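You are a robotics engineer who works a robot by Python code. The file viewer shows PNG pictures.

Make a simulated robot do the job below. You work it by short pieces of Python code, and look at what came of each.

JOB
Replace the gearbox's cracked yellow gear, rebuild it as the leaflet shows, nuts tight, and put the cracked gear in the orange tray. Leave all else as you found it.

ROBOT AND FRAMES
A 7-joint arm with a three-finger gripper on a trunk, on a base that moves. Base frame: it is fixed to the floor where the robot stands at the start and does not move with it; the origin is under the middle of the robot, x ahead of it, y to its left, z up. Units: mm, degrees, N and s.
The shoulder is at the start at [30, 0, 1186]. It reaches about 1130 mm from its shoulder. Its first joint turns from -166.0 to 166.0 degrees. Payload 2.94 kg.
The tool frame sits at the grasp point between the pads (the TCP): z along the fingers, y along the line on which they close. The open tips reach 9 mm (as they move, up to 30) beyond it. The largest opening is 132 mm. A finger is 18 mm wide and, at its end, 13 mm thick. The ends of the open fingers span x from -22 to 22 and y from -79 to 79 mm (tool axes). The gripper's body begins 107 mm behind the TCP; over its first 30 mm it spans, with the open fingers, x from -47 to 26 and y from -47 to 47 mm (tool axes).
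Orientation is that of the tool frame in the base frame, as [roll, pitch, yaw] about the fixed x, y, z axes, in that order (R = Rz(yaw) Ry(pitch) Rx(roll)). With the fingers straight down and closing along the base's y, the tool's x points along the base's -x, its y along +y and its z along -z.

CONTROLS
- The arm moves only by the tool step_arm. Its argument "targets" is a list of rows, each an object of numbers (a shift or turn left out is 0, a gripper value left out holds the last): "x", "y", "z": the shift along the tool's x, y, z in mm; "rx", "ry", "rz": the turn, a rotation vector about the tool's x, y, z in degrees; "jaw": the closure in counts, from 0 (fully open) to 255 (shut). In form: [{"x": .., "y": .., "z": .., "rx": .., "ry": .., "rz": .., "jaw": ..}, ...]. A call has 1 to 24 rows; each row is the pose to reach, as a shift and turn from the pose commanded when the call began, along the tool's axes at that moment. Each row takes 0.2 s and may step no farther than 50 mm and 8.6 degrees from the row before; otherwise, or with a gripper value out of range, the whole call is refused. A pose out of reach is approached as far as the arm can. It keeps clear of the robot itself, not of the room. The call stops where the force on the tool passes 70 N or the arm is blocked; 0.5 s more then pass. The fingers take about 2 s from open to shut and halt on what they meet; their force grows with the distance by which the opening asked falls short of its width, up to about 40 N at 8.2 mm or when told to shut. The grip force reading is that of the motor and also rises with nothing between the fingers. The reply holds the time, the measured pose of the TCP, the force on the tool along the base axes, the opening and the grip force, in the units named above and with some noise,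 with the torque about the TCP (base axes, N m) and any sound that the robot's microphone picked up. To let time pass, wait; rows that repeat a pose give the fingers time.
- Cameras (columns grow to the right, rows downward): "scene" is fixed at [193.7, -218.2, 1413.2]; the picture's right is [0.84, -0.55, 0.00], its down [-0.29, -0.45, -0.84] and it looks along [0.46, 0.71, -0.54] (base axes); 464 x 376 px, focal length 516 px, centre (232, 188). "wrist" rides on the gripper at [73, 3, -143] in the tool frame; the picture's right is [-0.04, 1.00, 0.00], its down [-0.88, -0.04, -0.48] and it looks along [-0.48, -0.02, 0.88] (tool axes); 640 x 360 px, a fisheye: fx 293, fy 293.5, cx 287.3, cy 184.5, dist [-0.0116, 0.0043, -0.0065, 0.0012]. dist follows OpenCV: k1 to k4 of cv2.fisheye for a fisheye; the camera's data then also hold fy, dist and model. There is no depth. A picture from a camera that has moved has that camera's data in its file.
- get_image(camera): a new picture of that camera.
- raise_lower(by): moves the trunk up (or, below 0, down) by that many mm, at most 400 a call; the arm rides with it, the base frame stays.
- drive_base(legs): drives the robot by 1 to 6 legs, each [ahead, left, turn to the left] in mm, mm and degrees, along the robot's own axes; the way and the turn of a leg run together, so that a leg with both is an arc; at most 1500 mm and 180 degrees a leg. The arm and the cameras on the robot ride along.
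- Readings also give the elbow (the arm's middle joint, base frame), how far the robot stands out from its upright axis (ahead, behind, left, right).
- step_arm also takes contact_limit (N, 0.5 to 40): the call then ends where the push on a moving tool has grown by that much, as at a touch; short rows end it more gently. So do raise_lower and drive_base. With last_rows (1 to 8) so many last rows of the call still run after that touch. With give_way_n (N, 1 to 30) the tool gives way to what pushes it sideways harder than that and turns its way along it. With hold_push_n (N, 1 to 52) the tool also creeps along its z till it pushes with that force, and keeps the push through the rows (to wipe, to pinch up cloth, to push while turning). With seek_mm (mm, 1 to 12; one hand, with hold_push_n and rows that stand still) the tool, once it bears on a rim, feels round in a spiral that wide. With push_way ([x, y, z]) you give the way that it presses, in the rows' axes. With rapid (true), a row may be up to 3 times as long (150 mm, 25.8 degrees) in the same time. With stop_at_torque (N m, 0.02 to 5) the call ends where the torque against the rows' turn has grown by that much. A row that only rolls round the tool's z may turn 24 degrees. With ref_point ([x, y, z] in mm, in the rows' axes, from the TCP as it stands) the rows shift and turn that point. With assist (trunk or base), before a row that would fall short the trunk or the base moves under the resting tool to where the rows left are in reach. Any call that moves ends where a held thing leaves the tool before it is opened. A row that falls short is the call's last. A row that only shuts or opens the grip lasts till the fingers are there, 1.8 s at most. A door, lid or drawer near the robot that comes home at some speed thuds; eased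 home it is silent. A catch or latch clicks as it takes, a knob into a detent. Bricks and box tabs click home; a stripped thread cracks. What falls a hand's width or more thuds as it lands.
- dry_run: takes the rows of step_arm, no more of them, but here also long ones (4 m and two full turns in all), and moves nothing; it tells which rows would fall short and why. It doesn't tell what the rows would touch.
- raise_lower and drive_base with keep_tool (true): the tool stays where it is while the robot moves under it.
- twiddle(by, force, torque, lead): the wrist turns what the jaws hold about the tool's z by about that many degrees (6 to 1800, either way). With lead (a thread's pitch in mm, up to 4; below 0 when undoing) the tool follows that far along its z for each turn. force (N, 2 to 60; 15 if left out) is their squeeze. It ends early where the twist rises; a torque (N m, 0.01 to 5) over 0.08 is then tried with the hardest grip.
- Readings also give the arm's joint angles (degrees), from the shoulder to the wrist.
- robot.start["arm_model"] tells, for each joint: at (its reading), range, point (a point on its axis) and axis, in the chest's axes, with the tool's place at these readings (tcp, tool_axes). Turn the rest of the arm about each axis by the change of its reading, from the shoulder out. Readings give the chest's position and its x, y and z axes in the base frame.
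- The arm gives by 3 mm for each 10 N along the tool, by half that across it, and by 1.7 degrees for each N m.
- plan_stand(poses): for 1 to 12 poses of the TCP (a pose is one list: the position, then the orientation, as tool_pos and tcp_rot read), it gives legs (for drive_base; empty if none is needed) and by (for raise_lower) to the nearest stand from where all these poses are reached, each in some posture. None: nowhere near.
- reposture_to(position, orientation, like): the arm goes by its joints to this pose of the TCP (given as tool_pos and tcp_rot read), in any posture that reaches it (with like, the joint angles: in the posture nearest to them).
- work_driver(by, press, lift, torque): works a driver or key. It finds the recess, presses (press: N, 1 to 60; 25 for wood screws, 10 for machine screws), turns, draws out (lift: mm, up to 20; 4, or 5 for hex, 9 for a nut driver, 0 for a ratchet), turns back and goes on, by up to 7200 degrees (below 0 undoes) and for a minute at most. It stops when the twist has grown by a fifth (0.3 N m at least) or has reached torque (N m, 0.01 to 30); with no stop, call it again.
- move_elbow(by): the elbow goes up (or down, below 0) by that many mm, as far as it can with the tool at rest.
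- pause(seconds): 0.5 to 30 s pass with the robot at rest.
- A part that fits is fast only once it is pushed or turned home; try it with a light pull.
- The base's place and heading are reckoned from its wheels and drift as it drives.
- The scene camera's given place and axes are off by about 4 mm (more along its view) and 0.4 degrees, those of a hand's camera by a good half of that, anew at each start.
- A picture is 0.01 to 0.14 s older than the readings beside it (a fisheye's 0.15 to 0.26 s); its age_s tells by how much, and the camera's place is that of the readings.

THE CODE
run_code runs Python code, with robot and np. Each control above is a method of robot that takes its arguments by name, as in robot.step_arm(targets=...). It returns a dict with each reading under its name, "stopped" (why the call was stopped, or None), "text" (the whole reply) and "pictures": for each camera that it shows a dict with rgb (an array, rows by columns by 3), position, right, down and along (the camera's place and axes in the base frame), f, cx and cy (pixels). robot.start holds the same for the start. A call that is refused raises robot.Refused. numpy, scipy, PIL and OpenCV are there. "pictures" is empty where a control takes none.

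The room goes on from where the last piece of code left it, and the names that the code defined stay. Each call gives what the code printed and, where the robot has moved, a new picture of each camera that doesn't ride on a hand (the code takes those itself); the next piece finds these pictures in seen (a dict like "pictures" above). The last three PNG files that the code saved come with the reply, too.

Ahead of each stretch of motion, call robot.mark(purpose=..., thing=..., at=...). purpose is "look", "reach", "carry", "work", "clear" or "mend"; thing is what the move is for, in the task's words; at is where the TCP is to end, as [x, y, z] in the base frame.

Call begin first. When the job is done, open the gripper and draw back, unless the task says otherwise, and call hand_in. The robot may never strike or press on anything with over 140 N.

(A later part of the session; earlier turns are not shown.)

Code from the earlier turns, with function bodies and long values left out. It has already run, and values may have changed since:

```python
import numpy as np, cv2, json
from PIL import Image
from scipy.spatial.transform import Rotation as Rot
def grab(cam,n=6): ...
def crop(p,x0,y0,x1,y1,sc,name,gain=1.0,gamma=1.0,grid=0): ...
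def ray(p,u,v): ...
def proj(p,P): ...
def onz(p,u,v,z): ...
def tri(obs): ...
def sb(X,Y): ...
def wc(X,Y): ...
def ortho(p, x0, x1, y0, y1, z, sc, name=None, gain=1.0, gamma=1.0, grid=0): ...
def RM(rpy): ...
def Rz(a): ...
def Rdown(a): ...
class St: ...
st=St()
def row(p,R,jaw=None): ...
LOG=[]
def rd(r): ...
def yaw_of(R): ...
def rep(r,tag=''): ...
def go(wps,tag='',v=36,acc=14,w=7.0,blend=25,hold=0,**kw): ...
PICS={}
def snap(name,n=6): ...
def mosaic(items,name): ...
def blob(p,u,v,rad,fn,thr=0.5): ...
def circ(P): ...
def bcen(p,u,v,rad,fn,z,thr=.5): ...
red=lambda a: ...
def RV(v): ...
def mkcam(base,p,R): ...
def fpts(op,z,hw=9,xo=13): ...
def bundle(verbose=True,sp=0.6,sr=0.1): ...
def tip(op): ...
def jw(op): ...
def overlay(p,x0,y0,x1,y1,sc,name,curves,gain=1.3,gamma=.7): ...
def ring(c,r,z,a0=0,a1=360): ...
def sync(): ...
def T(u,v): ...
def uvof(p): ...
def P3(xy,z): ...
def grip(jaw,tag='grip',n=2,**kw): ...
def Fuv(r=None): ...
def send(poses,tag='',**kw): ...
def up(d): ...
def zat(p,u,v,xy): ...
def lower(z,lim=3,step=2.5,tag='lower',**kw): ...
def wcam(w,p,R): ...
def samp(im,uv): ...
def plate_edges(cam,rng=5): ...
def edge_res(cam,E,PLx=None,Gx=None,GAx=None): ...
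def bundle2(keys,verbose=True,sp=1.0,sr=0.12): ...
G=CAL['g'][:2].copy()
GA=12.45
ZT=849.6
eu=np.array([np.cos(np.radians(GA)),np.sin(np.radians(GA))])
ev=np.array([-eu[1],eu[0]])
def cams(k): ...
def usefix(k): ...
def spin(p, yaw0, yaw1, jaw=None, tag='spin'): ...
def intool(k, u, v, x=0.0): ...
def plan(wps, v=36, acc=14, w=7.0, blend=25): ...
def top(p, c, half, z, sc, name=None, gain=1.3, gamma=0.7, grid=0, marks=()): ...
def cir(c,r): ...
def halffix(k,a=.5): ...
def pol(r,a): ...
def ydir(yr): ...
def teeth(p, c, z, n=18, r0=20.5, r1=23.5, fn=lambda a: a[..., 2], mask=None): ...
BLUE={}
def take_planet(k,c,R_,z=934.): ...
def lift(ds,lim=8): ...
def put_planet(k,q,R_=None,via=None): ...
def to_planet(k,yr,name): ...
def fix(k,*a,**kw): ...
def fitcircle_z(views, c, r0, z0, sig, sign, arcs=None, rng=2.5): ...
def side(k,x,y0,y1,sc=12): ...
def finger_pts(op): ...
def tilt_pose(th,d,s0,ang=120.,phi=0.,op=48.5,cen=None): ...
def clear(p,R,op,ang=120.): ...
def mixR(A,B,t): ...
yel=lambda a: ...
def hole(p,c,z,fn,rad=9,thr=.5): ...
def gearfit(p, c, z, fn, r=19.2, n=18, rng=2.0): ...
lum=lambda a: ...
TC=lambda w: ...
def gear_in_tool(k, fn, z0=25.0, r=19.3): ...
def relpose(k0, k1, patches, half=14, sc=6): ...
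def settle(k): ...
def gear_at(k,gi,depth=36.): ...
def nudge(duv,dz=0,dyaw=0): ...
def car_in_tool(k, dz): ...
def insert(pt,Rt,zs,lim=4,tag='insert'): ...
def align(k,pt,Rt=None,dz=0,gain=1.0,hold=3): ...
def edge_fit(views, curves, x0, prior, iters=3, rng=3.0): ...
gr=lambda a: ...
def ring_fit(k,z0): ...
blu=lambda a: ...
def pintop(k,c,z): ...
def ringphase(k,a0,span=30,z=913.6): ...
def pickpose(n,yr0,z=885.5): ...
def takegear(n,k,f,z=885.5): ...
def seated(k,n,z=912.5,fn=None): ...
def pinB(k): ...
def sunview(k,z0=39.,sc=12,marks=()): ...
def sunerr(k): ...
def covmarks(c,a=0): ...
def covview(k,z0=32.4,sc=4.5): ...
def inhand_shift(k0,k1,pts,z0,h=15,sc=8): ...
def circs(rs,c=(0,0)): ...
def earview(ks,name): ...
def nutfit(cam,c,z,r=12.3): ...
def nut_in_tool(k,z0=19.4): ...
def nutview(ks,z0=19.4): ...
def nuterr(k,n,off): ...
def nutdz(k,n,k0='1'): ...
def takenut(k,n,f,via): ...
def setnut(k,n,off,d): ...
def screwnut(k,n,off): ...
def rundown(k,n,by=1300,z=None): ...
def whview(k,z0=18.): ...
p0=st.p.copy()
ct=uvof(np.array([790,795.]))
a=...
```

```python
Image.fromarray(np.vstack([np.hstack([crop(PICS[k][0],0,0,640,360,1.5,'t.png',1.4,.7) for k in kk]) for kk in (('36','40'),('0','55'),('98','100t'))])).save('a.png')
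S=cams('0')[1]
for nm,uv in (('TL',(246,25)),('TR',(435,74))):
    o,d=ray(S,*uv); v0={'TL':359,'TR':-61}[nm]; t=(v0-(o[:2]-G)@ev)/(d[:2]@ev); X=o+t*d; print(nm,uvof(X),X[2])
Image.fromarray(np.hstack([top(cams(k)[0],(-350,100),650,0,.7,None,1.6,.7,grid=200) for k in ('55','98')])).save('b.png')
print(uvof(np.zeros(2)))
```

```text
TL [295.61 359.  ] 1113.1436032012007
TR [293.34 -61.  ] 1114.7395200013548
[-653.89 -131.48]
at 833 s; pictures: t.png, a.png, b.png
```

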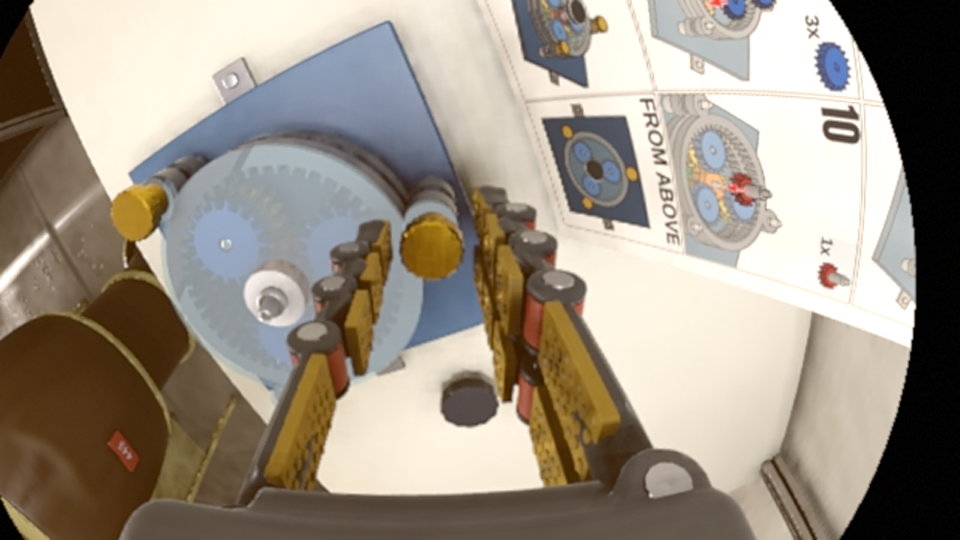

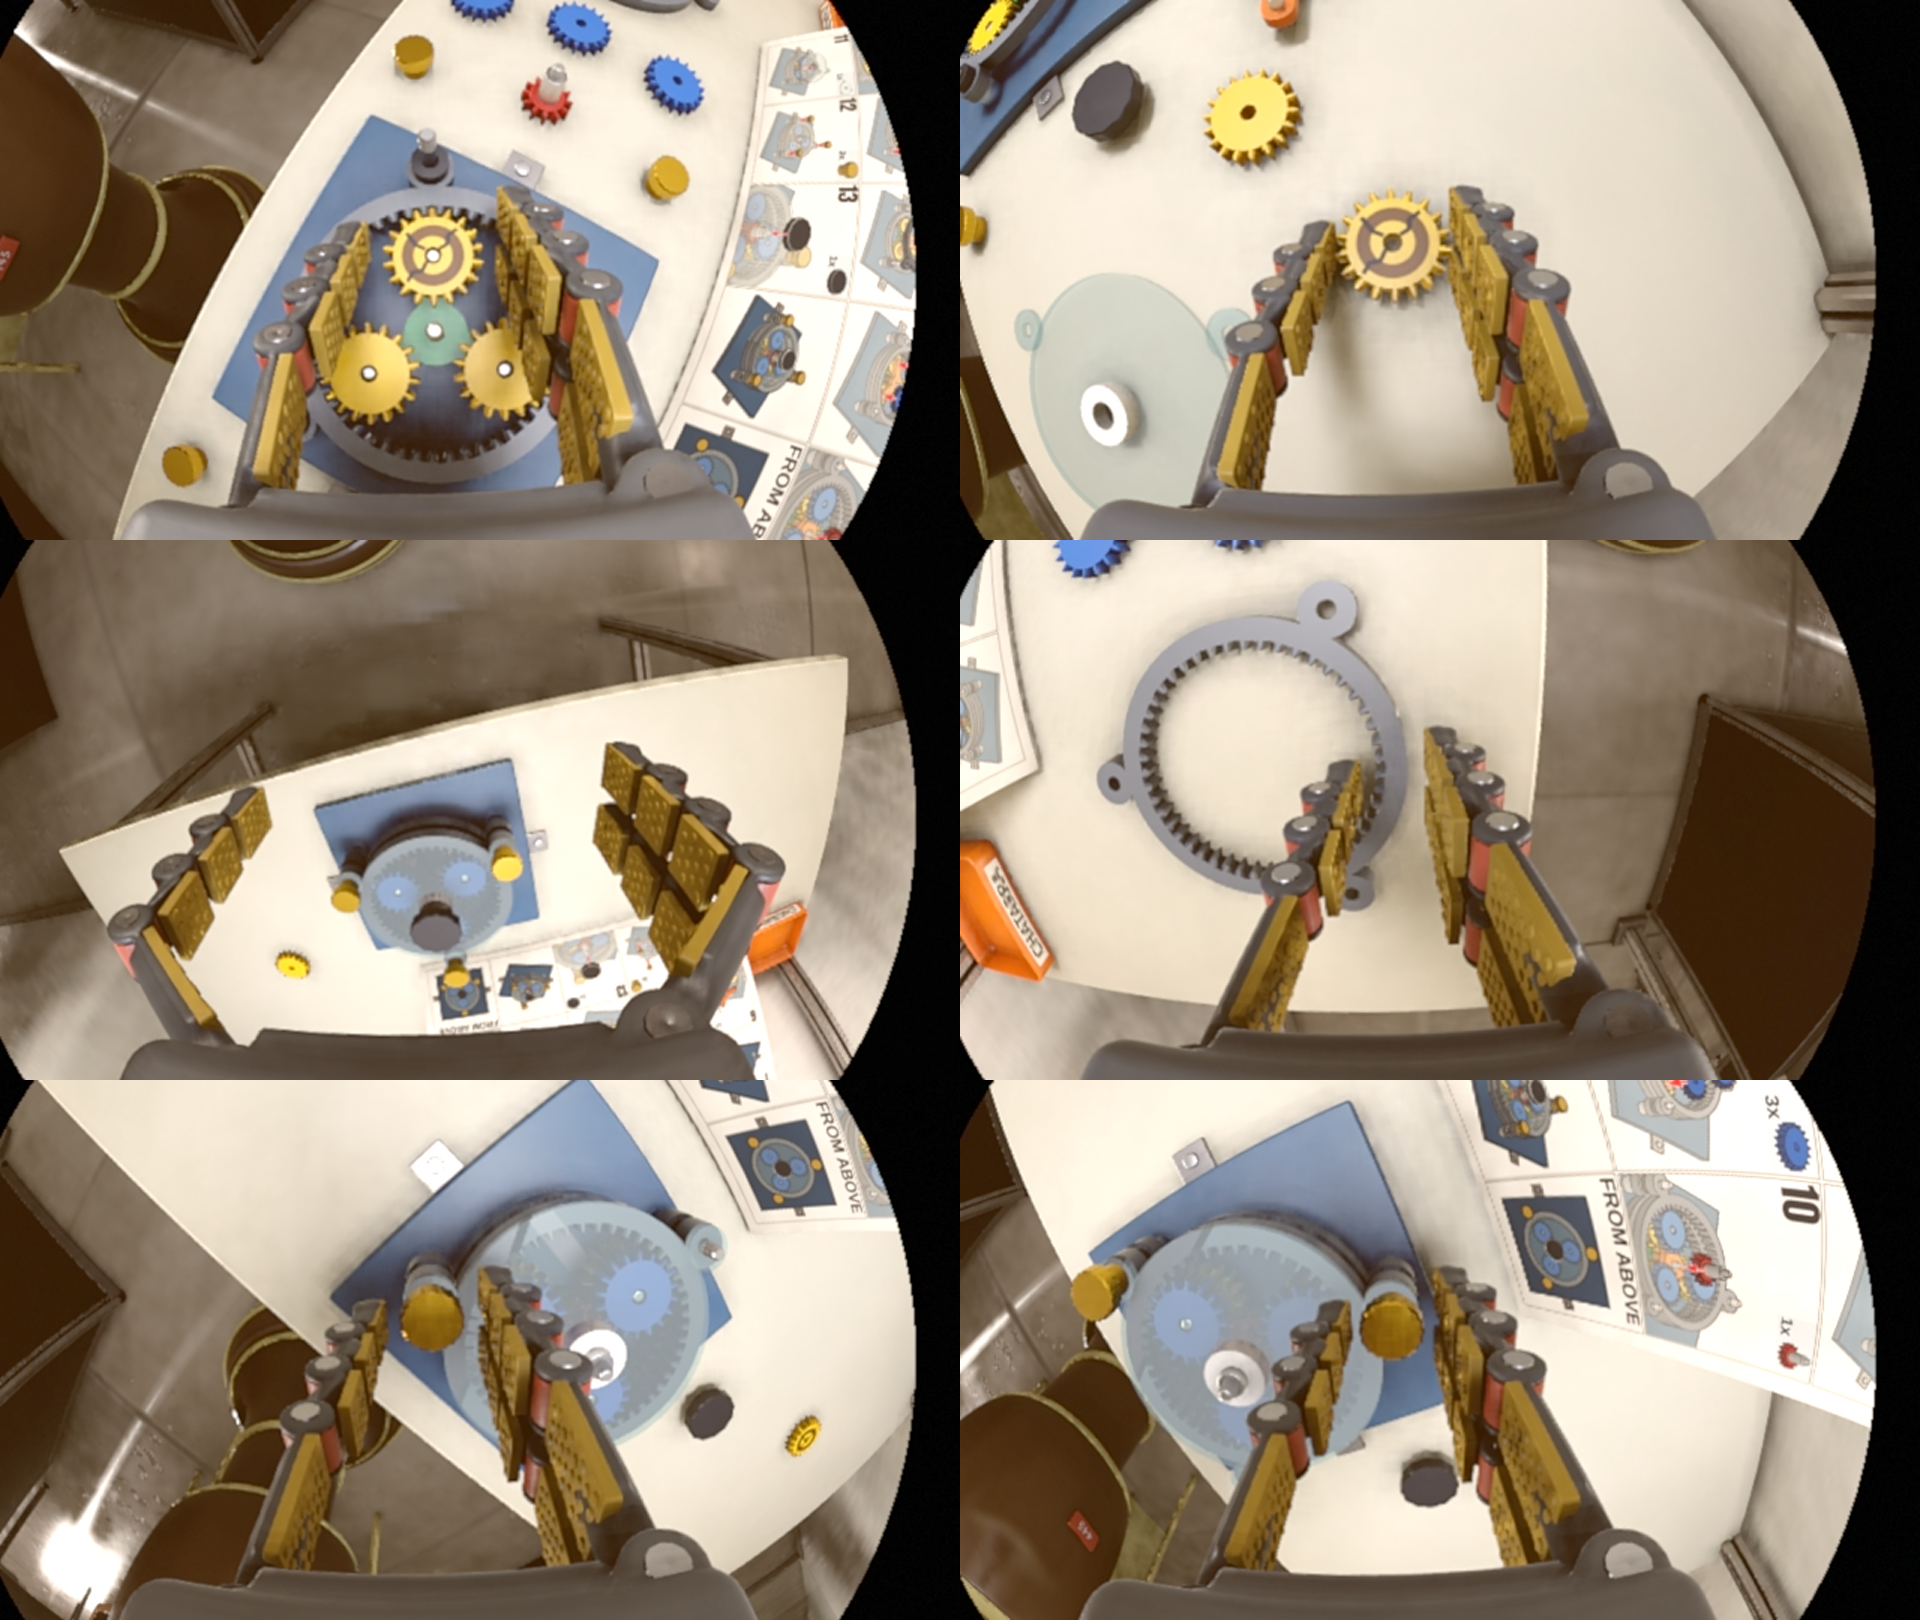

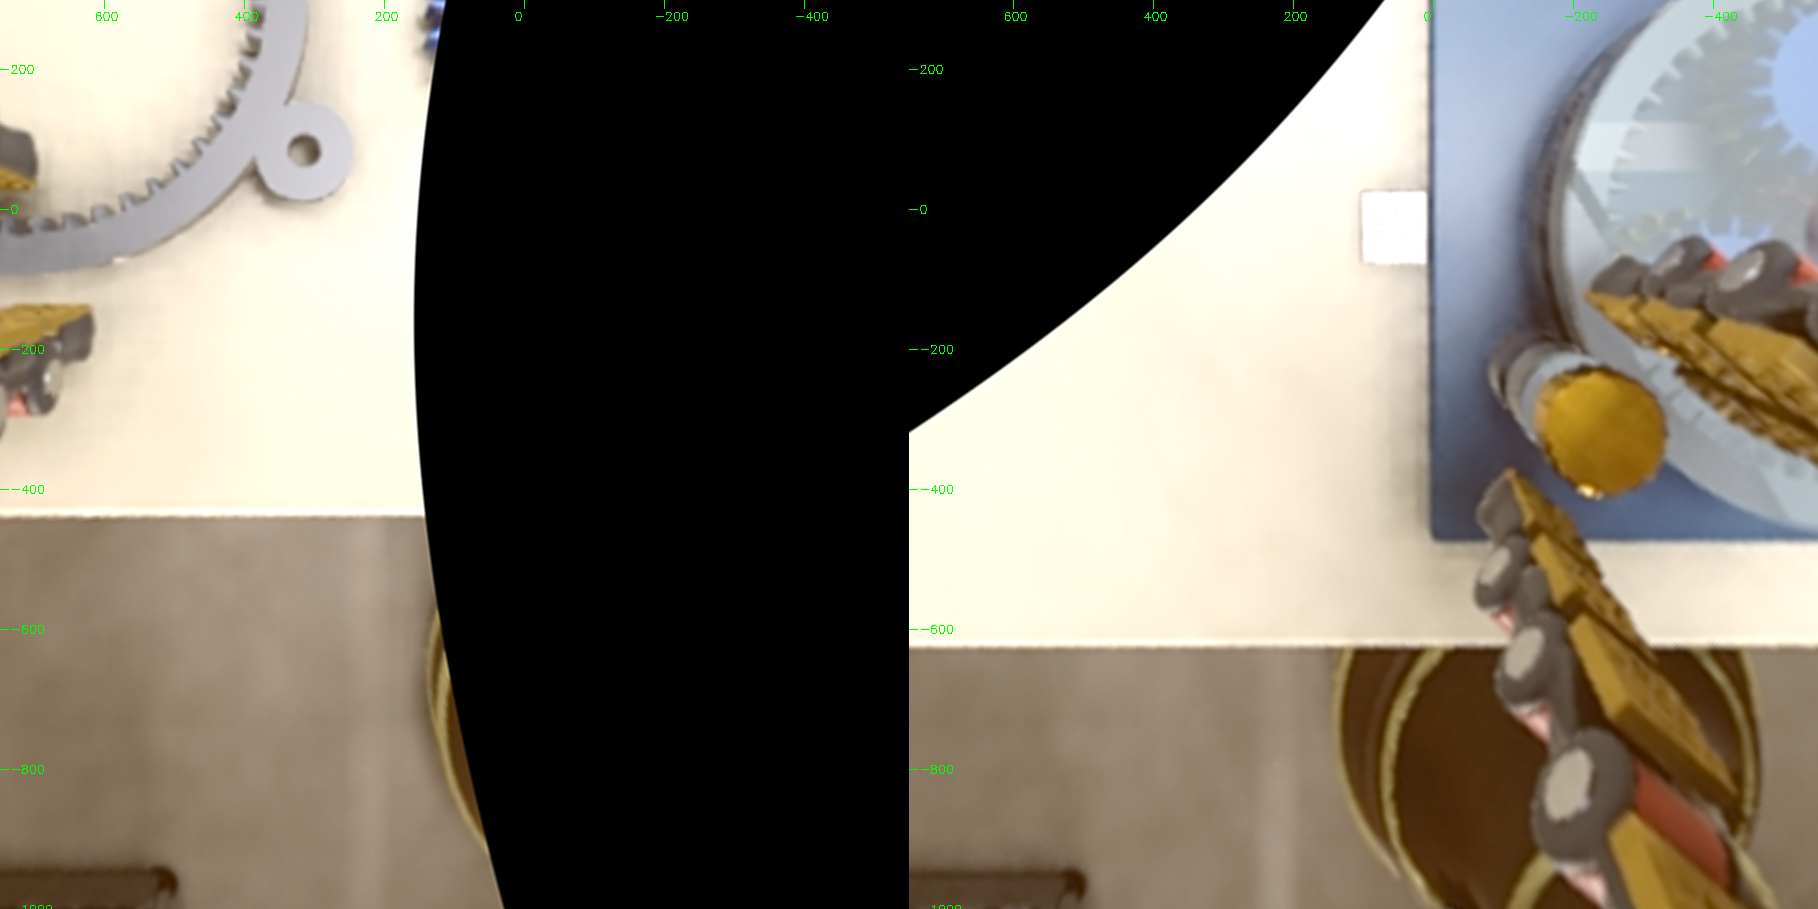

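```python
Image.fromarray(np.vstack([np.hstack([top(cams(k)[0],(-500,350),800,0,.55,None,1.8,.7,grid=200) for k in kk]) for kk in (('0','55'),('101h','64'))])).save('a.png')
import json
ptr=P3(T(297,475),890.)
def pose6(p,R): return [float(x) for x in p]+[float(x) for x in Rot.from_matrix(R).as_euler('xyz',degrees=True)]
for yr in (0,45,90,-45):
    r=robot.plan_stand(poses=[pose6(ptr,Rdown(GA+yr)),pose6(P3(ptr,950),Rdown(GA+yr))]); print(yr,r['text'])
print(ptr,np.linalg.norm(ptr[:2]-[30,0]))
print(robot.start['arm_model'])
```

```text
0 legs: [[225.0, 375.0, 0.0]]
by: 0.0
45 legs: [[225.0, 375.0, 0.0]]
by: 0.0
90 legs: [[225.0, 375.0, 0.0]]
by: 0.0
-45 legs: [[225.0, 375.0, 0.0]]
by: 0.0
[797.78 797.22 890.  ] 1106.8178565068265
{'at': [-35.18, -2.19, 26.87, 104.48, 0.02, 50.69, 35.16], 'range': [[-164.0, 164.0], [-84.0, 118.0], [-26.0, 95.0], [2.0, 147.0], [-164.0, 164.0], [-115.0, 115.0], [-172.0, 172.0]], 'point': [[27.0, -2.7, -176.8], [26.4, -3.2, 1.1], [18.8, -8.7, 224.6], [125.4, 66.4, 410.9], [230.8, 140.6, 360.2], [409.2, 266.5, 183.8], [409.5, 266.8, 113.8]], 'axis': [[0.003, 0.0027, -1.0], [-0.5761, 0.8174, 0.0005], [-0.5761, 0.8174, 0.0005], [-0.5761, 0.8174, 0.0005], [0.6356, 0.4483, -0.6285], [-0.576, 0.8175, 0.0007], [0.0049, 0.0043, -1.0]], 'slides': [False, False, False, False, False, False, False], 'tcp': [410.5, 267.6, -84.2], 'tool_axes': [[-1.0, -0.0001, -0.0049], [-0.0001, 1.0, 0.0043], [0.0049, 0.0043, -1.0]]}
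at 833 s; pictures: scene, a.png
```

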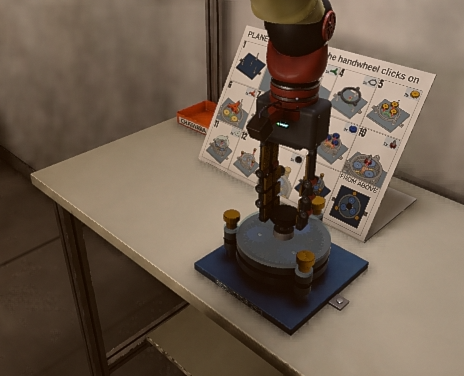

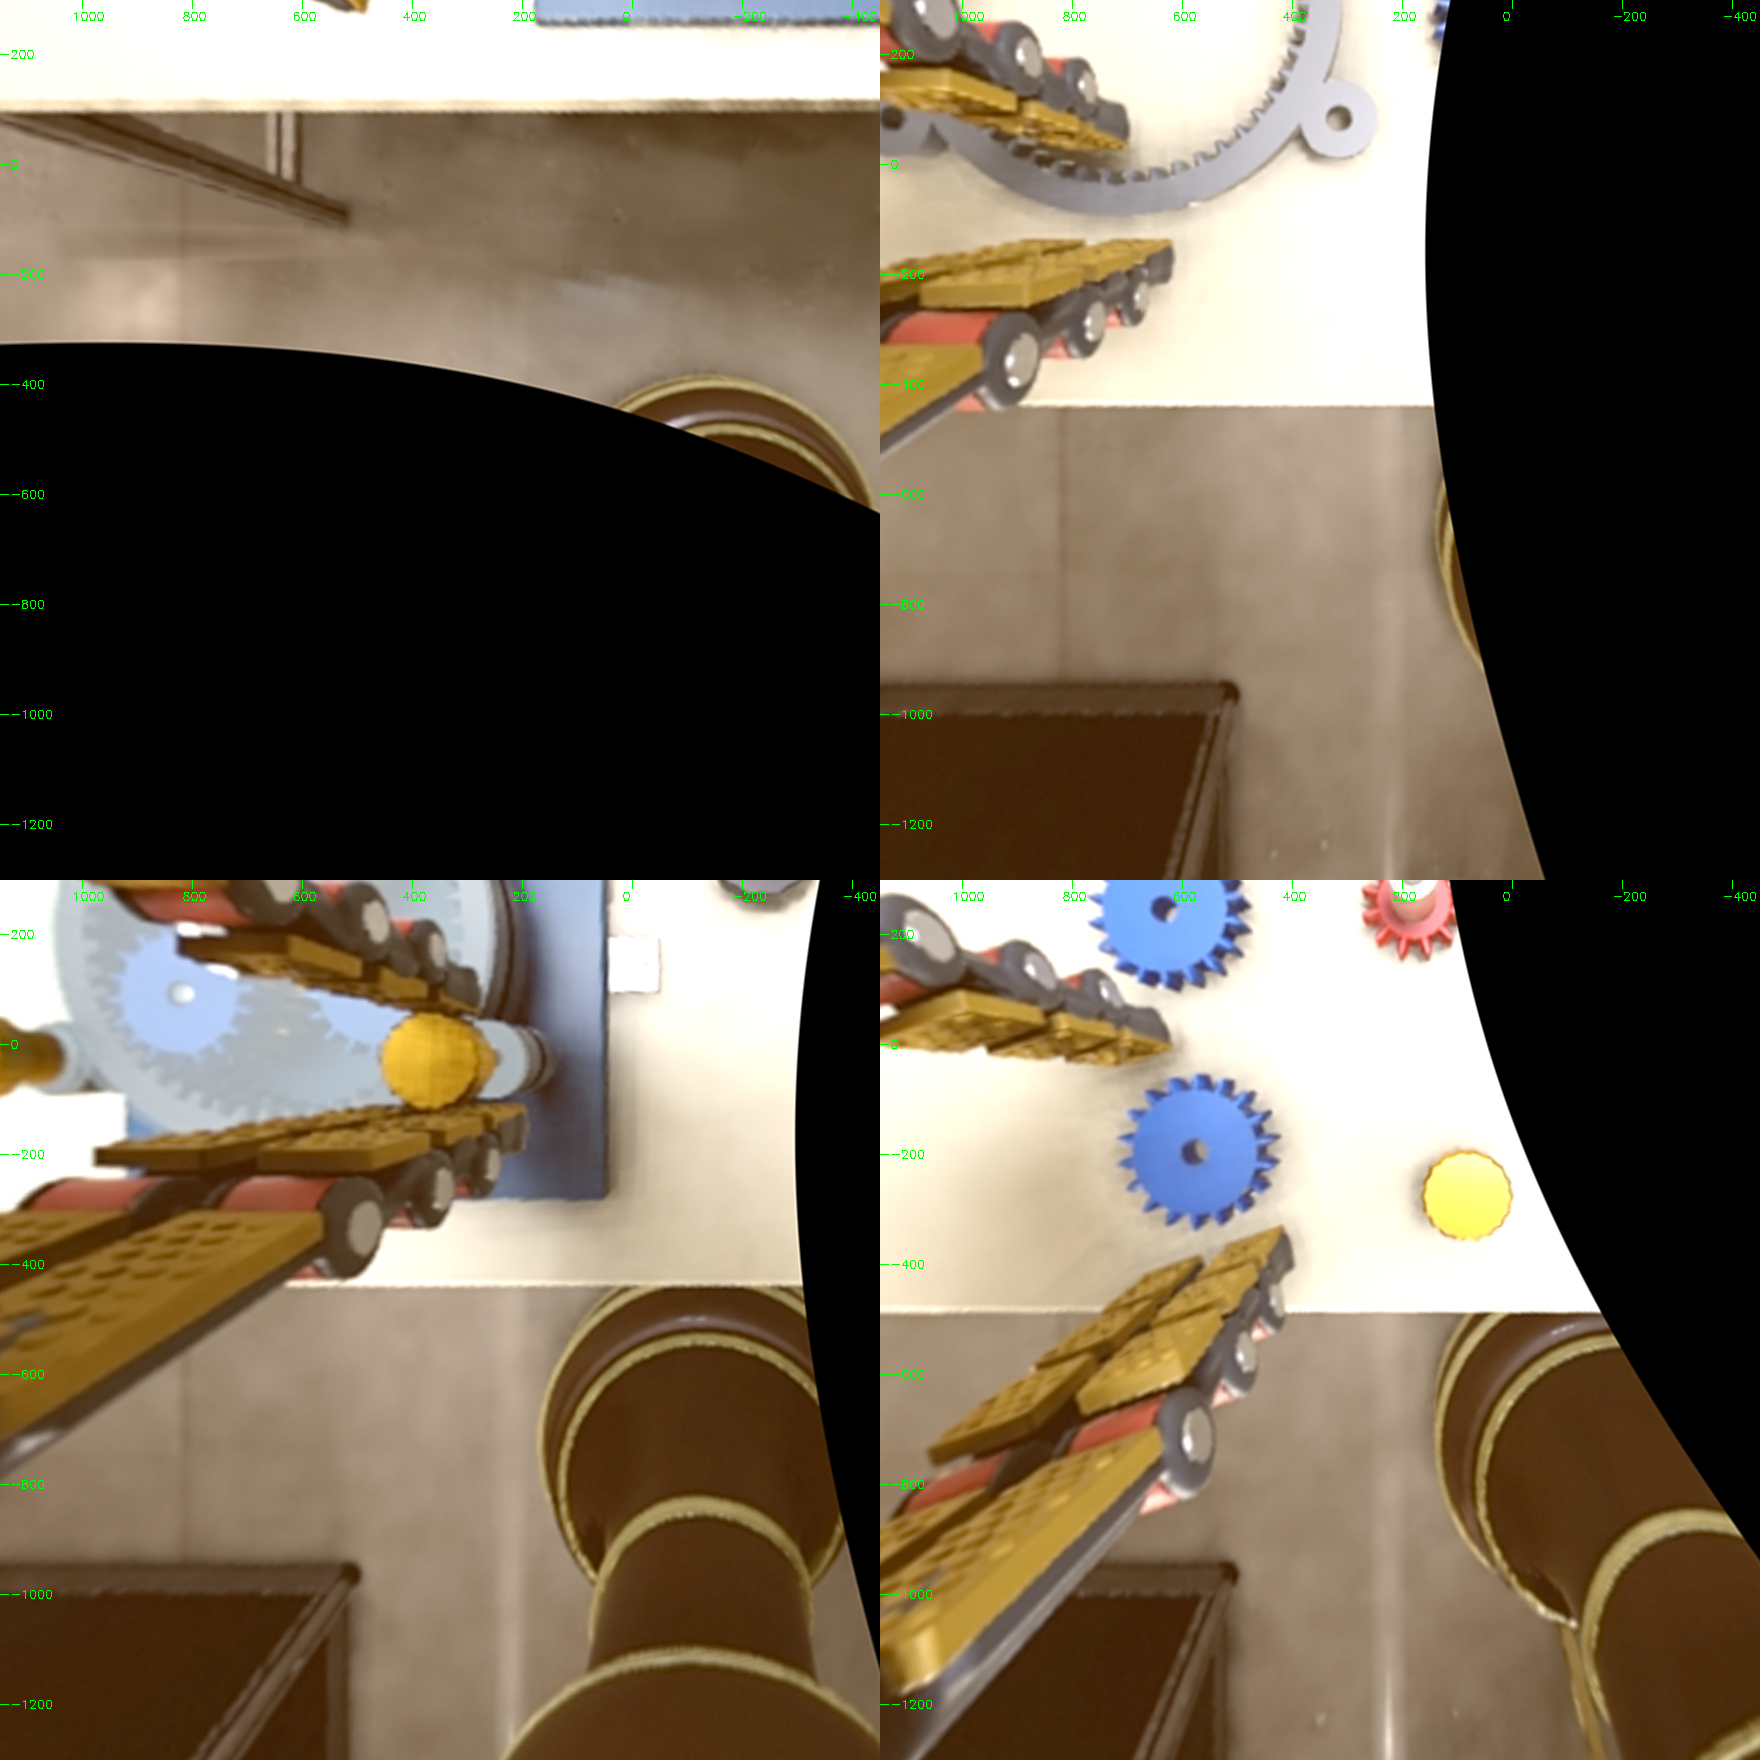

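```python
w=PICS['40'][0]; f=gearfit(cams('40')[0],(135,-314),860,yel); print(f)
BLUE['X']={'c':f[0],'ph':f[2]}
pg,Rg,yr=pickpose('X',3,882.); print(pg,yr)
robot.mark(purpose="clear",thing="handwheel",at=[610.,269.,1005.])
st.p=PICS['109'][0]['fp'].copy()
send([(st.p-[0,0,.8],st.R,jw(60))],'open')
robot.mark(purpose="reach",thing="cracked gear",at=[float(x) for x in pg])
go([(P3(st.p,1012),st.R,None),(P3(T(55,-130),1000),Rg,None),(P3(pg,940),Rg,None),(P3(pg,899),Rg,None)],'toCracked',blend=18,hold=3)
snap('110'); w=PICS['110'][0]; cam=wcam(w,w['tp'],w['tR'])
f=gearfit(cam,BLUE['X']['c'],860,yel); print(f, uvof(st.mp),uvof(st.p),uvof(pg))
crop(w,0,0,640,360,2,'a.png',1.3,.7)
s=cams('110')[1]; c=proj(s,np.array([P3(G,915)]))[0]; x0,y0=int(c[0]-70),int(c[1]-50)
Image.fromarray(np.vstack([crop(PICS[k][1],x0,y0,x0+140,y0+110,6,'t.png',1.6,.6) for k in ('0','110')])).save('b.png')
```

```text
(array([ 135.72, -315.54]), np.float64(20.03783800552135), np.float64(0.4820673802620431), np.float64(0.11155145395003352))
[811.02 -10.19 882.  ] 10.482067380262038
open t 833.9 pos [611.  268.8 974.9] cmd [609.93 268.99 974.64] yaw 22.1 rerr [-0.34  0.29 -0.15] F [-0.1, -0.5, 0.0] T [-0.01, -0.03, -0.01] open 60.3 ff 0.2 stop: None
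   > joints allow a turn about the tool's z of: [170.0, -170.0]
toCracked t 837.6 pos [811.2 -10.7 899.7] cmd [811.02 -10.19 899.  ] yaw 22.9 rerr [-0.3   0.2  -0.03] F [-0.2, 0.1, 0.4] T [0.0, -0.01, -0.02] open 60.3 ff 0.1 stop: None
   > mean force: [0.15, -0.24, -0.2]
   > joints allow a turn about the tool's z of: [190.0, -140.0]
(array([ 135.97, -315.68]), np.float64(19.47155493263255), np.float64(0.4870040708543057), np.float64(0.12543600031678537)) [ 135.93 -316.81] [ 135.86 -316.28] [ 135.86 -316.28]
at 838 s; pictures: scene, a.png, t.png, b.png
```

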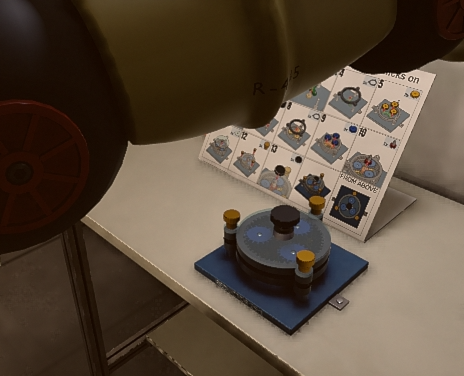

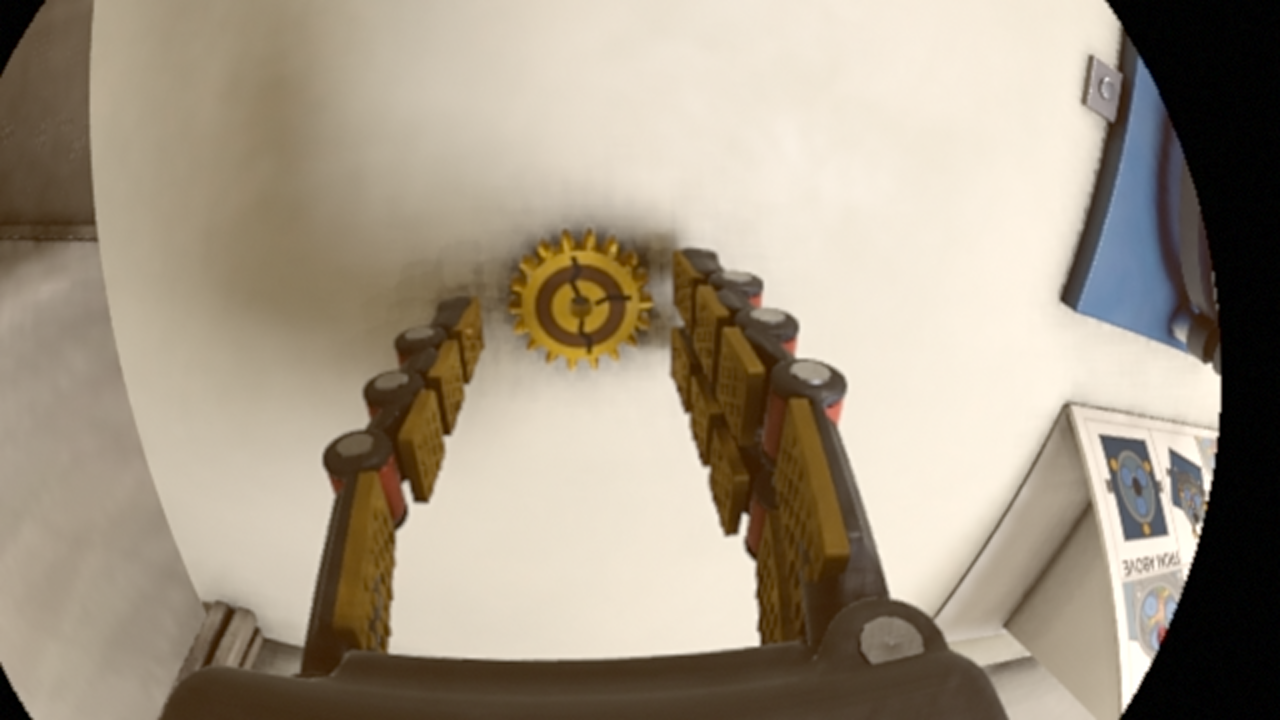

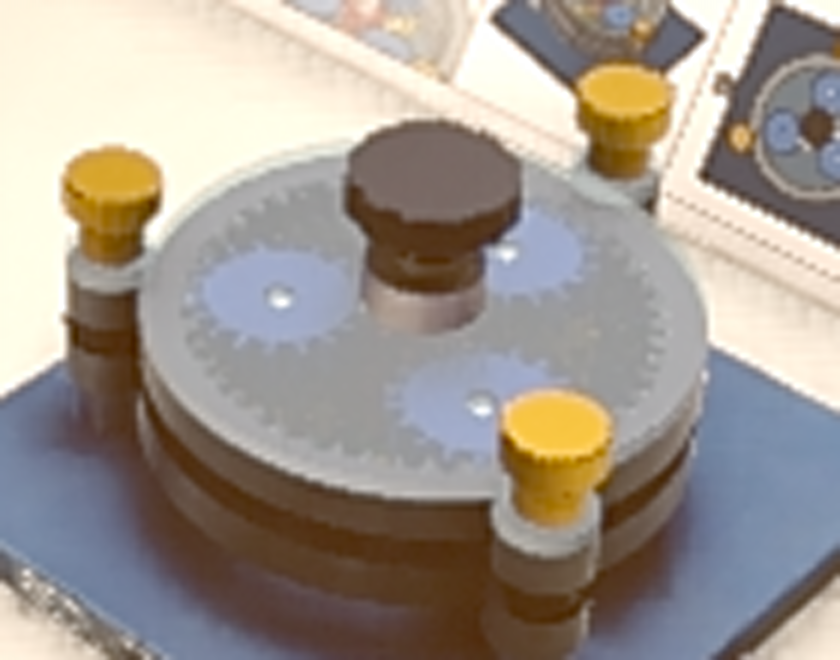

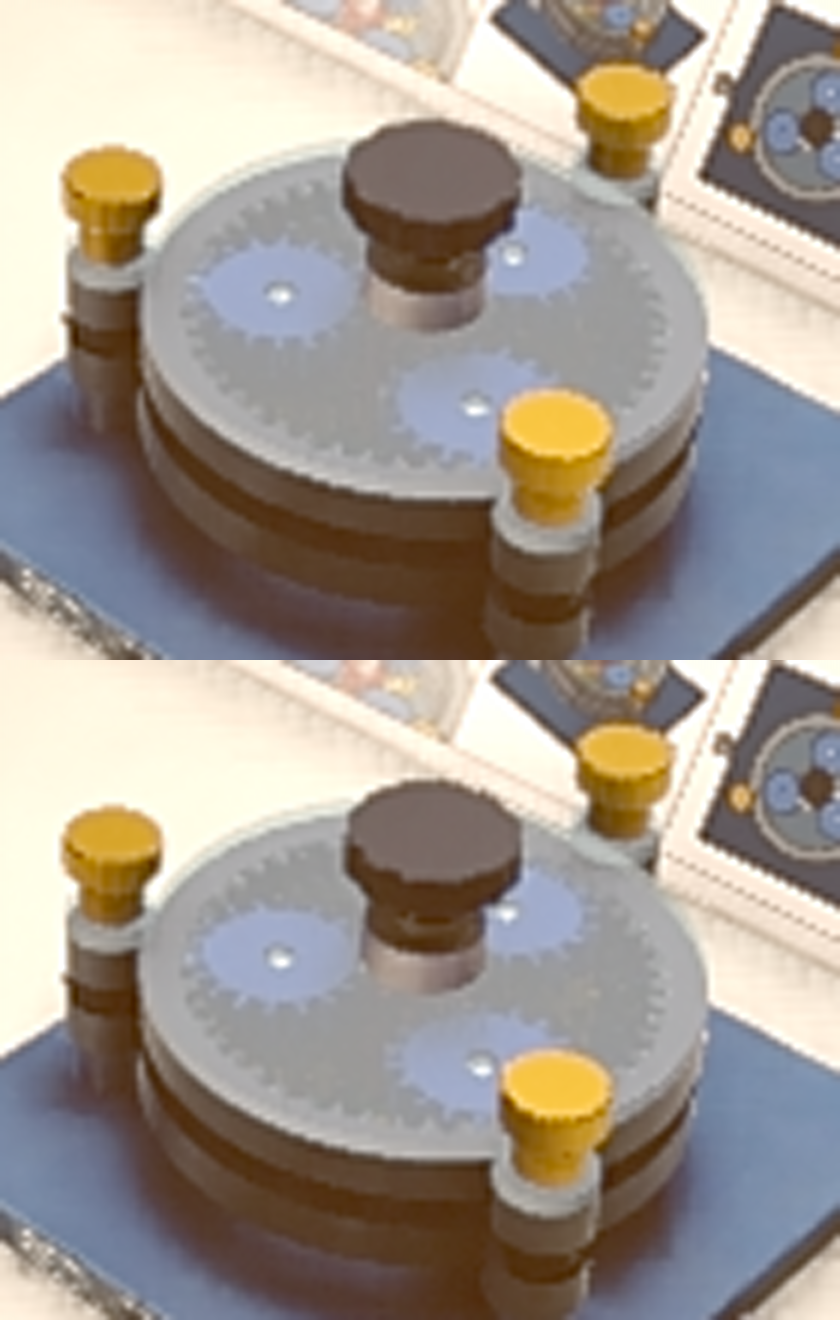

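```python
p1,R1=nudge((0.1,0.3)); p1[2]=882.0
go([(p1,R1,None)],'down',v=12,acc=8,hold=1); grip(jw(42.5)); snap('111'); print(gear_in_tool('111',yel,22.5))
robot.mark(purpose="carry",thing="cracked gear",at=[float(x) for x in P3(T(287,477),886.)])
Rt=Rdown(GA)
go([(P3(st.p,935),st.R,None),(P3(T(40,-170),1012),st.R,None),(P3(T(-70,77),1012),Rt,None)],'carryX',blend=40)
if st.last['opening']>45 and not st.last['stopped']:
    d=180*eu+400*ev; print(d)
    r=robot.drive_base(legs=[[float(d[0]),float(d[1]),0.]]); rd(r); print(r['text'])
    r=robot.pause(seconds=.5); rd(r); snap('112'); print(uvof(st.mp),PICS['112'][1]['position'])
    crop(PICS['112'][0],0,0,640,360,2,'a.png',1.3,.7)
```

```text
down t 838.7 pos [812.1 -10.  882. ] cmd [811.06  -9.88 882.  ] yaw 22.9 rerr [-0.3   0.2  -0.03] F [-0.4, -0.1, 1.2] T [0.0, 0.01, 0.02] open 60.3 ff 0.1 stop: None
   > joints allow a turn about the tool's z of: [190.0, -140.0]
grip t 839.8 pos [812.4  -9.6 882.3] cmd [811.06  -9.88 882.  ] yaw 23.3 rerr [-0.34  0.29  0.37] F [-0.2, 0.7, 0.5] T [-0.02, 0.0, -0.02] open 47.7 ff 18.4 stop: None
   > mean force: [-0.15, -0.14, 0.02]
   > joints allow a turn about the tool's z of: [190.0, -140.0]
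(array([0.17, 0.49]), np.float64(19.494961549620644), np.float64(9.585244387500028), np.float64(0.09236466915617214))
carryX t 843.8 pos [ 526.   329.4 1012.4] cmd [ 525.22  329.46 1012.  ] yaw 12.5 rerr [0.01 0.41 0.05] F [0.8, 0.8, -0.2] T [0.0, -0.03, -0.01] open 47.7 ff 17.7 stop: None
   > joints allow a turn about the tool's z of: [150.0, -190.0]
[ 89.53 429.4 ]
t: 846.9
tool_pos: [613.8, 758.7, 1012.2]
tcp_rot: [-180.0, -0.5, -167.2]
ft_force: [0.2, 0.1, -0.7]
ft_torque: [-0.01, 0.02, 0.02]
opening: 47.7
finger_force: 17.5
joint angles: [-33.5, 16.2, 30.0, 85.1, 0.2, 48.7, 20.7]
elbow: [330.0, 569.0, 1526.1]
trunk travel left (down, up): [-250.0, 290.0]
robot x, y, heading: [87.6, 428.0, 0.4]
stands out: [593.0, 286.0, 394.0, 270.0]
chest position: [94.2, 430.2, 1185.6]
chest axes: [[1.0, 0.0037, -0.0044], [-0.0037, 1.0, -0.0039], [0.0044, 0.0039, 1.0]]
[108.94 477.07] [ 193.7 -218.2 1413.2]
at 847 s; pictures: scene, a.png
```

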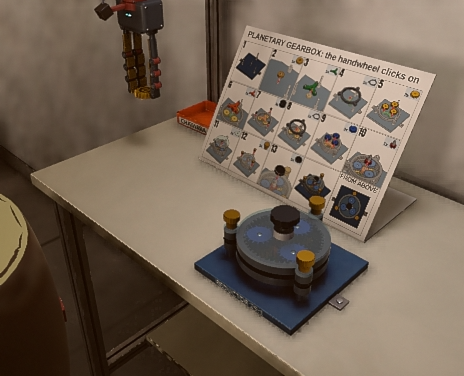

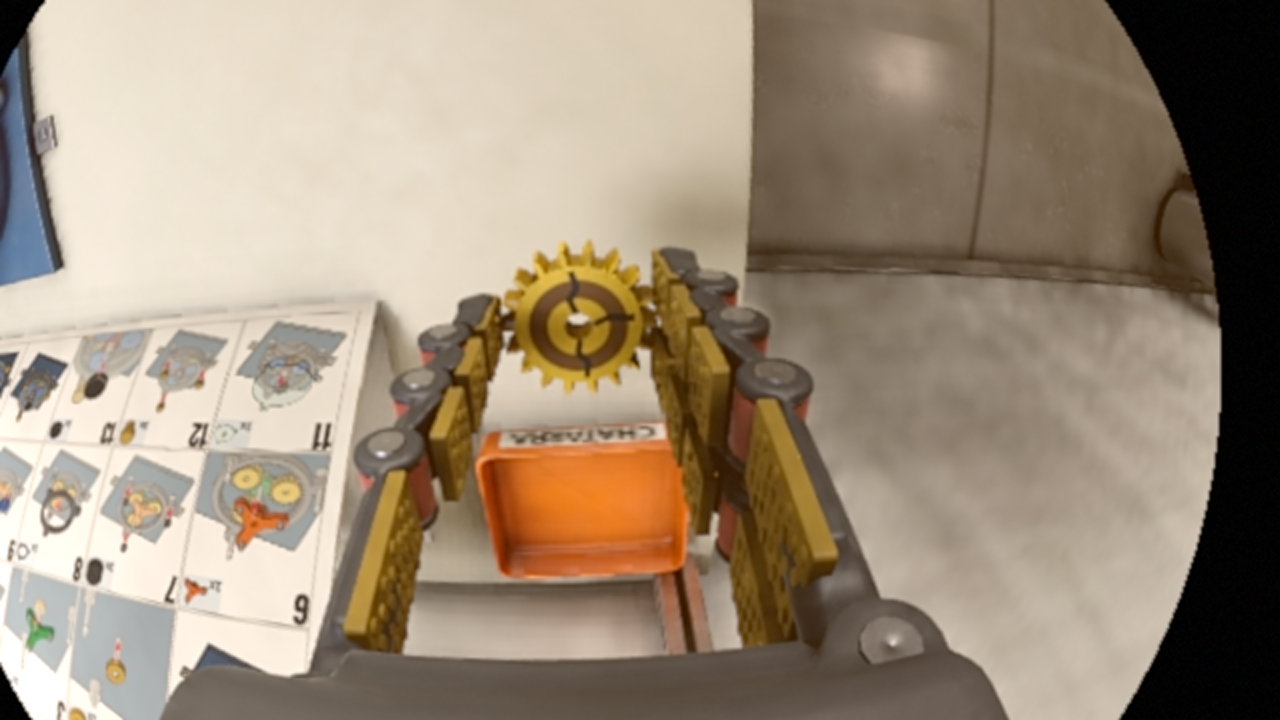

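```python
w=PICS['112'][0]; cam=wcam(w,w['tp'],w['tR'])
mk=[np.array([[240,407],[355,407],[355,543],[240,543],[240,407]])]
Image.fromarray(np.hstack([top(cam,(300,460),150,z,3,None,1.3,.7,grid=50,marks=mk) for z in (ZT+25,ZT+2)])).save('a.png')
st.p=st.mp.copy(); st.R=st.mR.copy()
Rt=Rdown(GA)
rows_=[row(P3(T(u,474),z),Rt) for u,z in ((200,945),(287,925),(287,886))]
print(robot.dry_run(targets=rows_)['text'])
```

```text
every row is in reach
at 847 s; pictures: scene, a.png
```

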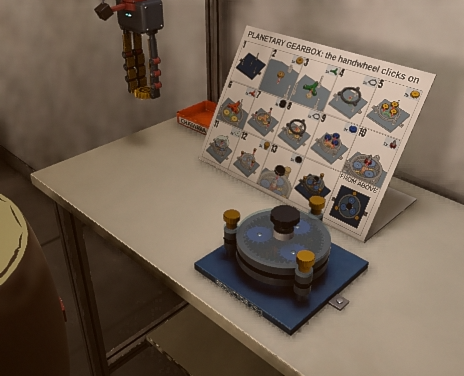

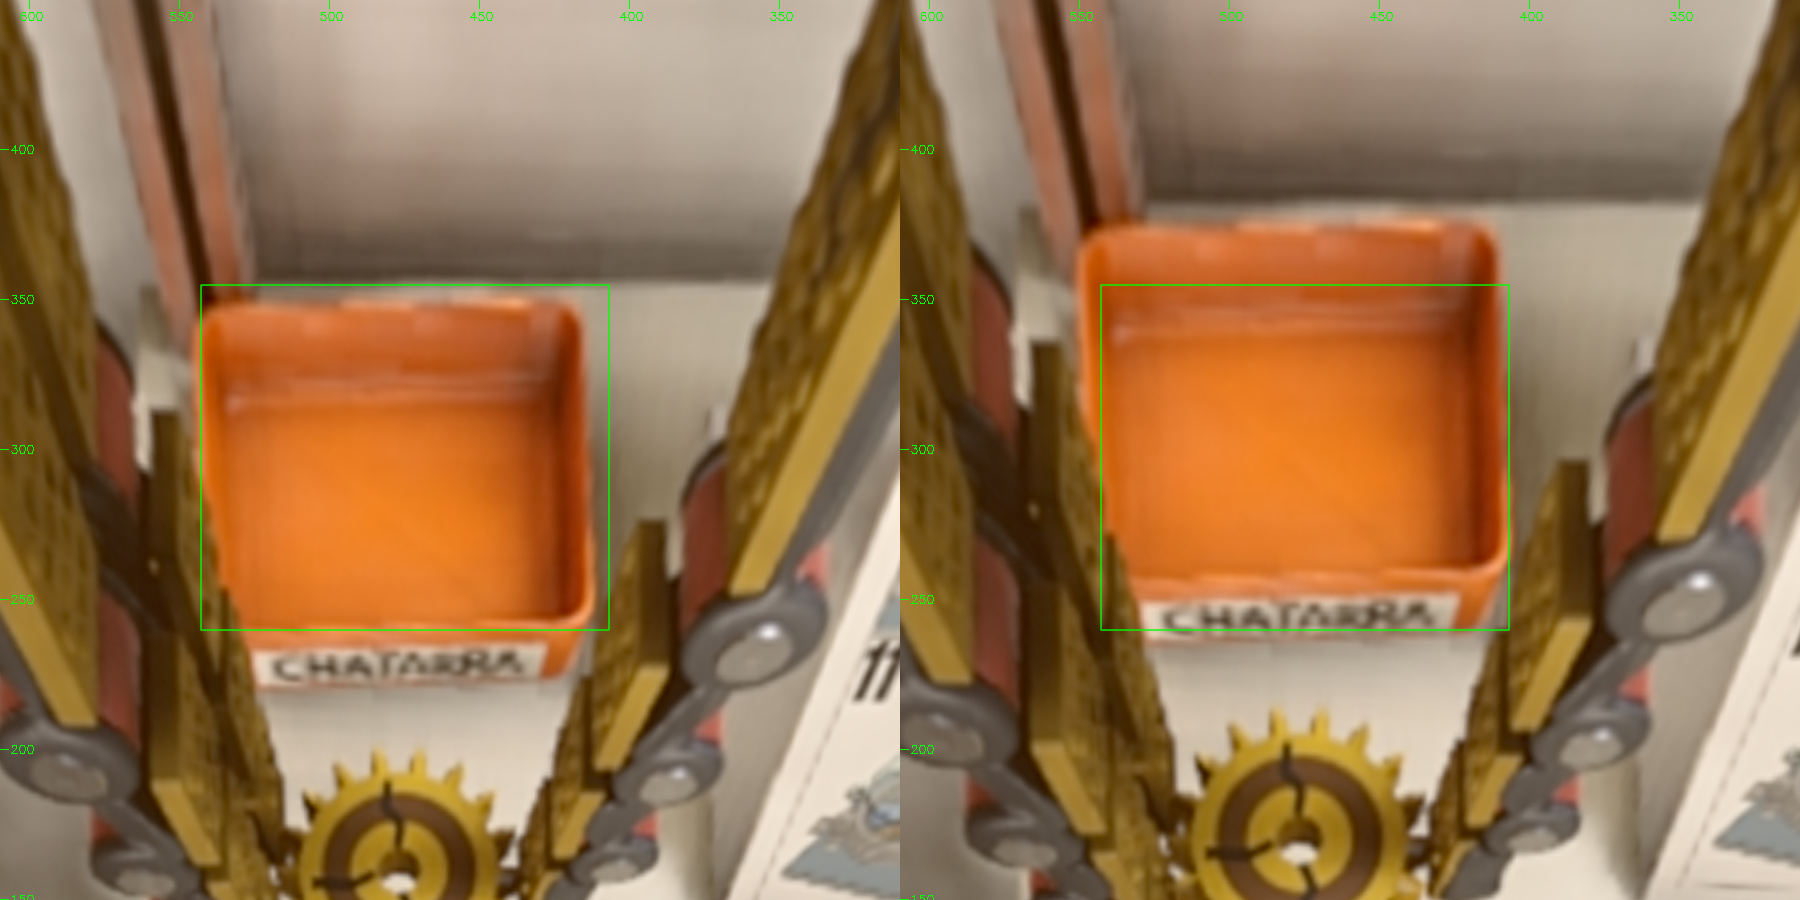

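```python
pd=P3(T(280,476),885.)
robot.mark(purpose="carry",thing="cracked gear",at=[float(x) for x in pd])
r=go([(P3(T(205,476),945),Rt,None),(P3(pd,926),Rt,None),(P3(pd,893),Rt,None)],'toTray',v=28,acc=10,blend=16)
if not r['stopped']:
    lower(881,lim=3,step=2.5)
    r=robot.pause(seconds=.5); rd(r); snap('113'); print(Fuv(),uvof(st.mp),st.last['elbow'],[l for l in r['text'].split('\n') if 'heard' in l])
    crop(PICS['113'][0],0,0,640,360,2,'a.png',1.3,.7)
```

```text
toTray t 850.0 pos [782.2 793.6 893.4] cmd [780.97 794.53 893.  ] yaw 12.3 rerr [-0.08 -0.12 -0.15] F [0.5, 0.2, -0.6] T [-0.03, 0.04, 0.01] open 47.7 ff 17.8 stop: None
   > joints allow a turn about the tool's z of: [150.0, -180.0]
lower t 851.5 pos [780.9 793.5 887.2] cmd [780.97 794.53 887.2 ] yaw 12.3 rerr [-0.1  -0.02 -0.15] F [-0.5, 0.1, 0.8] T [0.02, 0.01, 0.02] open 47.7 ff 18.1 stop: stopped in row 5: the force on the tool changed by as much as was asked; the commanded pose now lies on the row's line, as far along as the tool got
   > joints allow a turn about the tool's z of: [150.0, -180.0]
   > stopped in row 5: the force on the tool changed by as much as was asked; the commanded pose now lies on the row's line, as far along as the tool got
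[ 0.38 -0.31  0.15] [279.71 475.01] [459.4, 613.9, 1372.8] []
at 852 s; pictures: scene, a.png
```

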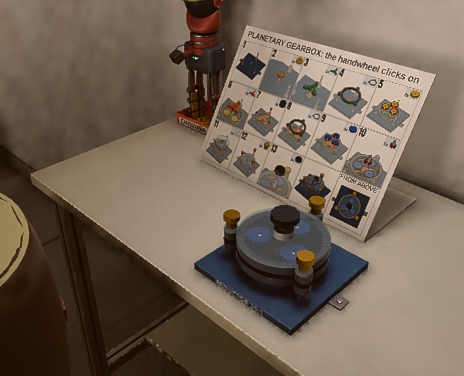

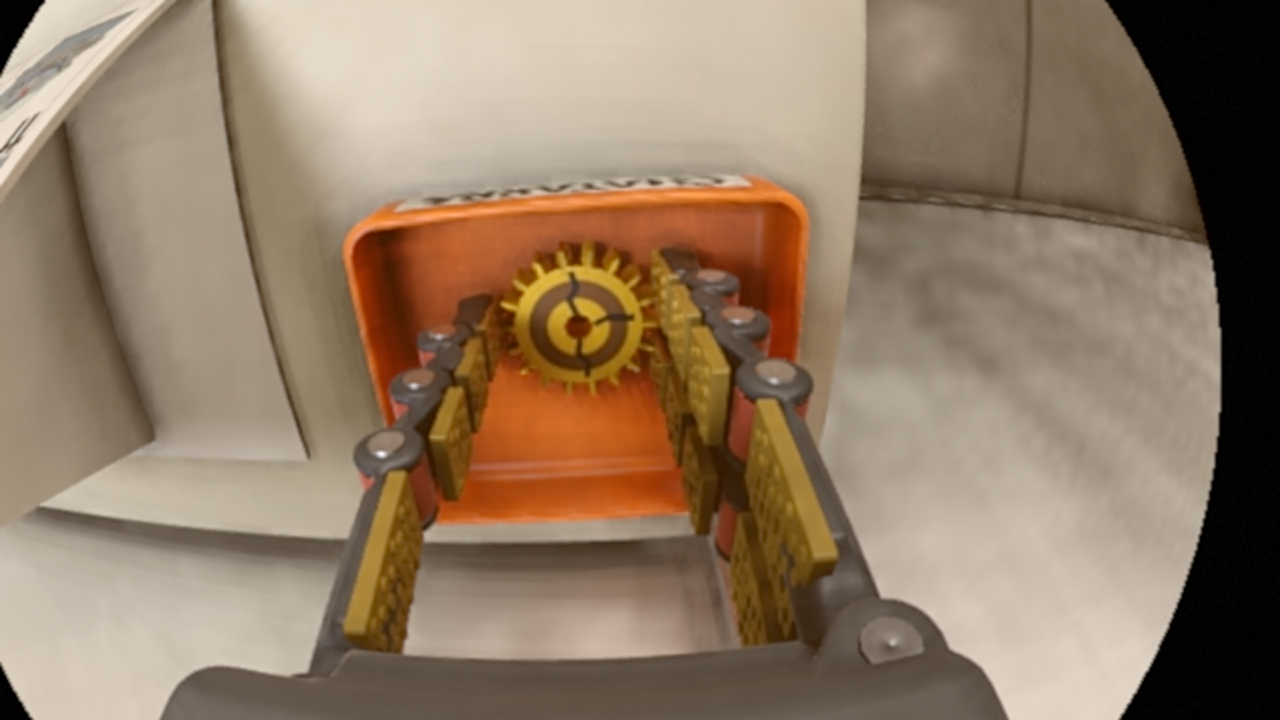

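```python
pe=P3(T(110,476),1010.)
robot.mark(purpose="clear",thing="cracked gear",at=[float(x) for x in pe])
send([(st.p,st.R,jw(57))],'open')
go([(P3(st.p,935),st.R,None),(P3(T(215,476),962),st.R,None),(pe,st.R,0.)],'back',v=30,acc=10,blend=16,hold=4)
snap('114'); crop(PICS['114'][0],0,0,640,360,2,'a.png',1.3,.7)
crop(PICS['114'][1],0,0,464,376,3,'b.png',1.4,.7)
A=np.asarray(PICS['0'][1]['rgb'],float); B=np.asarray(PICS['114'][1]['rgb'],float)
print('dz',nutdz('114','B','5'),nutdz('114','L'),nutdz('114','R'))
for nm,k0,(x0,y0,x1,y1) in (('leaflet','0',(250,40,420,150)),('plate','0',(196,270,300,335)),('tray','64',(176,108,204,133))):
    a=np.asarray(PICS[k0][1]['rgb'],np.float32).mean(2)[y0:y1,x0:x1]; b=B.mean(2).astype(np.float32)[y0-5:y1+5,x0-5:x1+5]
    _,mx,_,loc=cv2.minMaxLoc(cv2.matchTemplate(b,a,cv2.TM_CCOEFF_NORMED)); print(nm,np.array(loc)-5,round(mx,2))
print([(r['t'],l) for r in LOG for l in r['text'].split('\n') if 'heard' in l])
```

```text
open t 852.9 pos [780.8 794.  886.1] cmd [780.97 794.53 887.2 ] yaw 12.2 rerr [-0.29 -0.06 -0.25] F [-0.8, 0.3, 0.5] T [-0.01, 0.06, 0.02] open 56.7 ff 0.0 stop: None
   > mean force: [0.14, 0.11, 0.03]
   > joints allow a turn about the tool's z of: [150.0, -180.0]
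back t 856.0 pos [ 615.6  758.  1009.6] cmd [ 614.96  757.88 1010.  ] yaw 12.2 rerr [-0.22  0.06 -0.25] F [0.1, 0.0, -0.4] T [0.02, 0.0, -0.02] open 131.9 ff 0.0 stop: None
   > mean force: [-0.01, -0.09, -0.12]
   > joints allow a turn about the tool's z of: [150.0, -190.0]
dz (np.float64(-0.0), 0.0, 0.99) (np.float64(-0.0), 0.0, 0.99) (np.float64(-0.0), 0.2, 0.99)
leaflet [0 0] 0.98
plate [0 0] 0.95
tray [0 0] 0.62
[(9.3, 'heard: pop'), (827.7, 'heard: snap')]
at 856 s; pictures: scene, a.png, b.png
```

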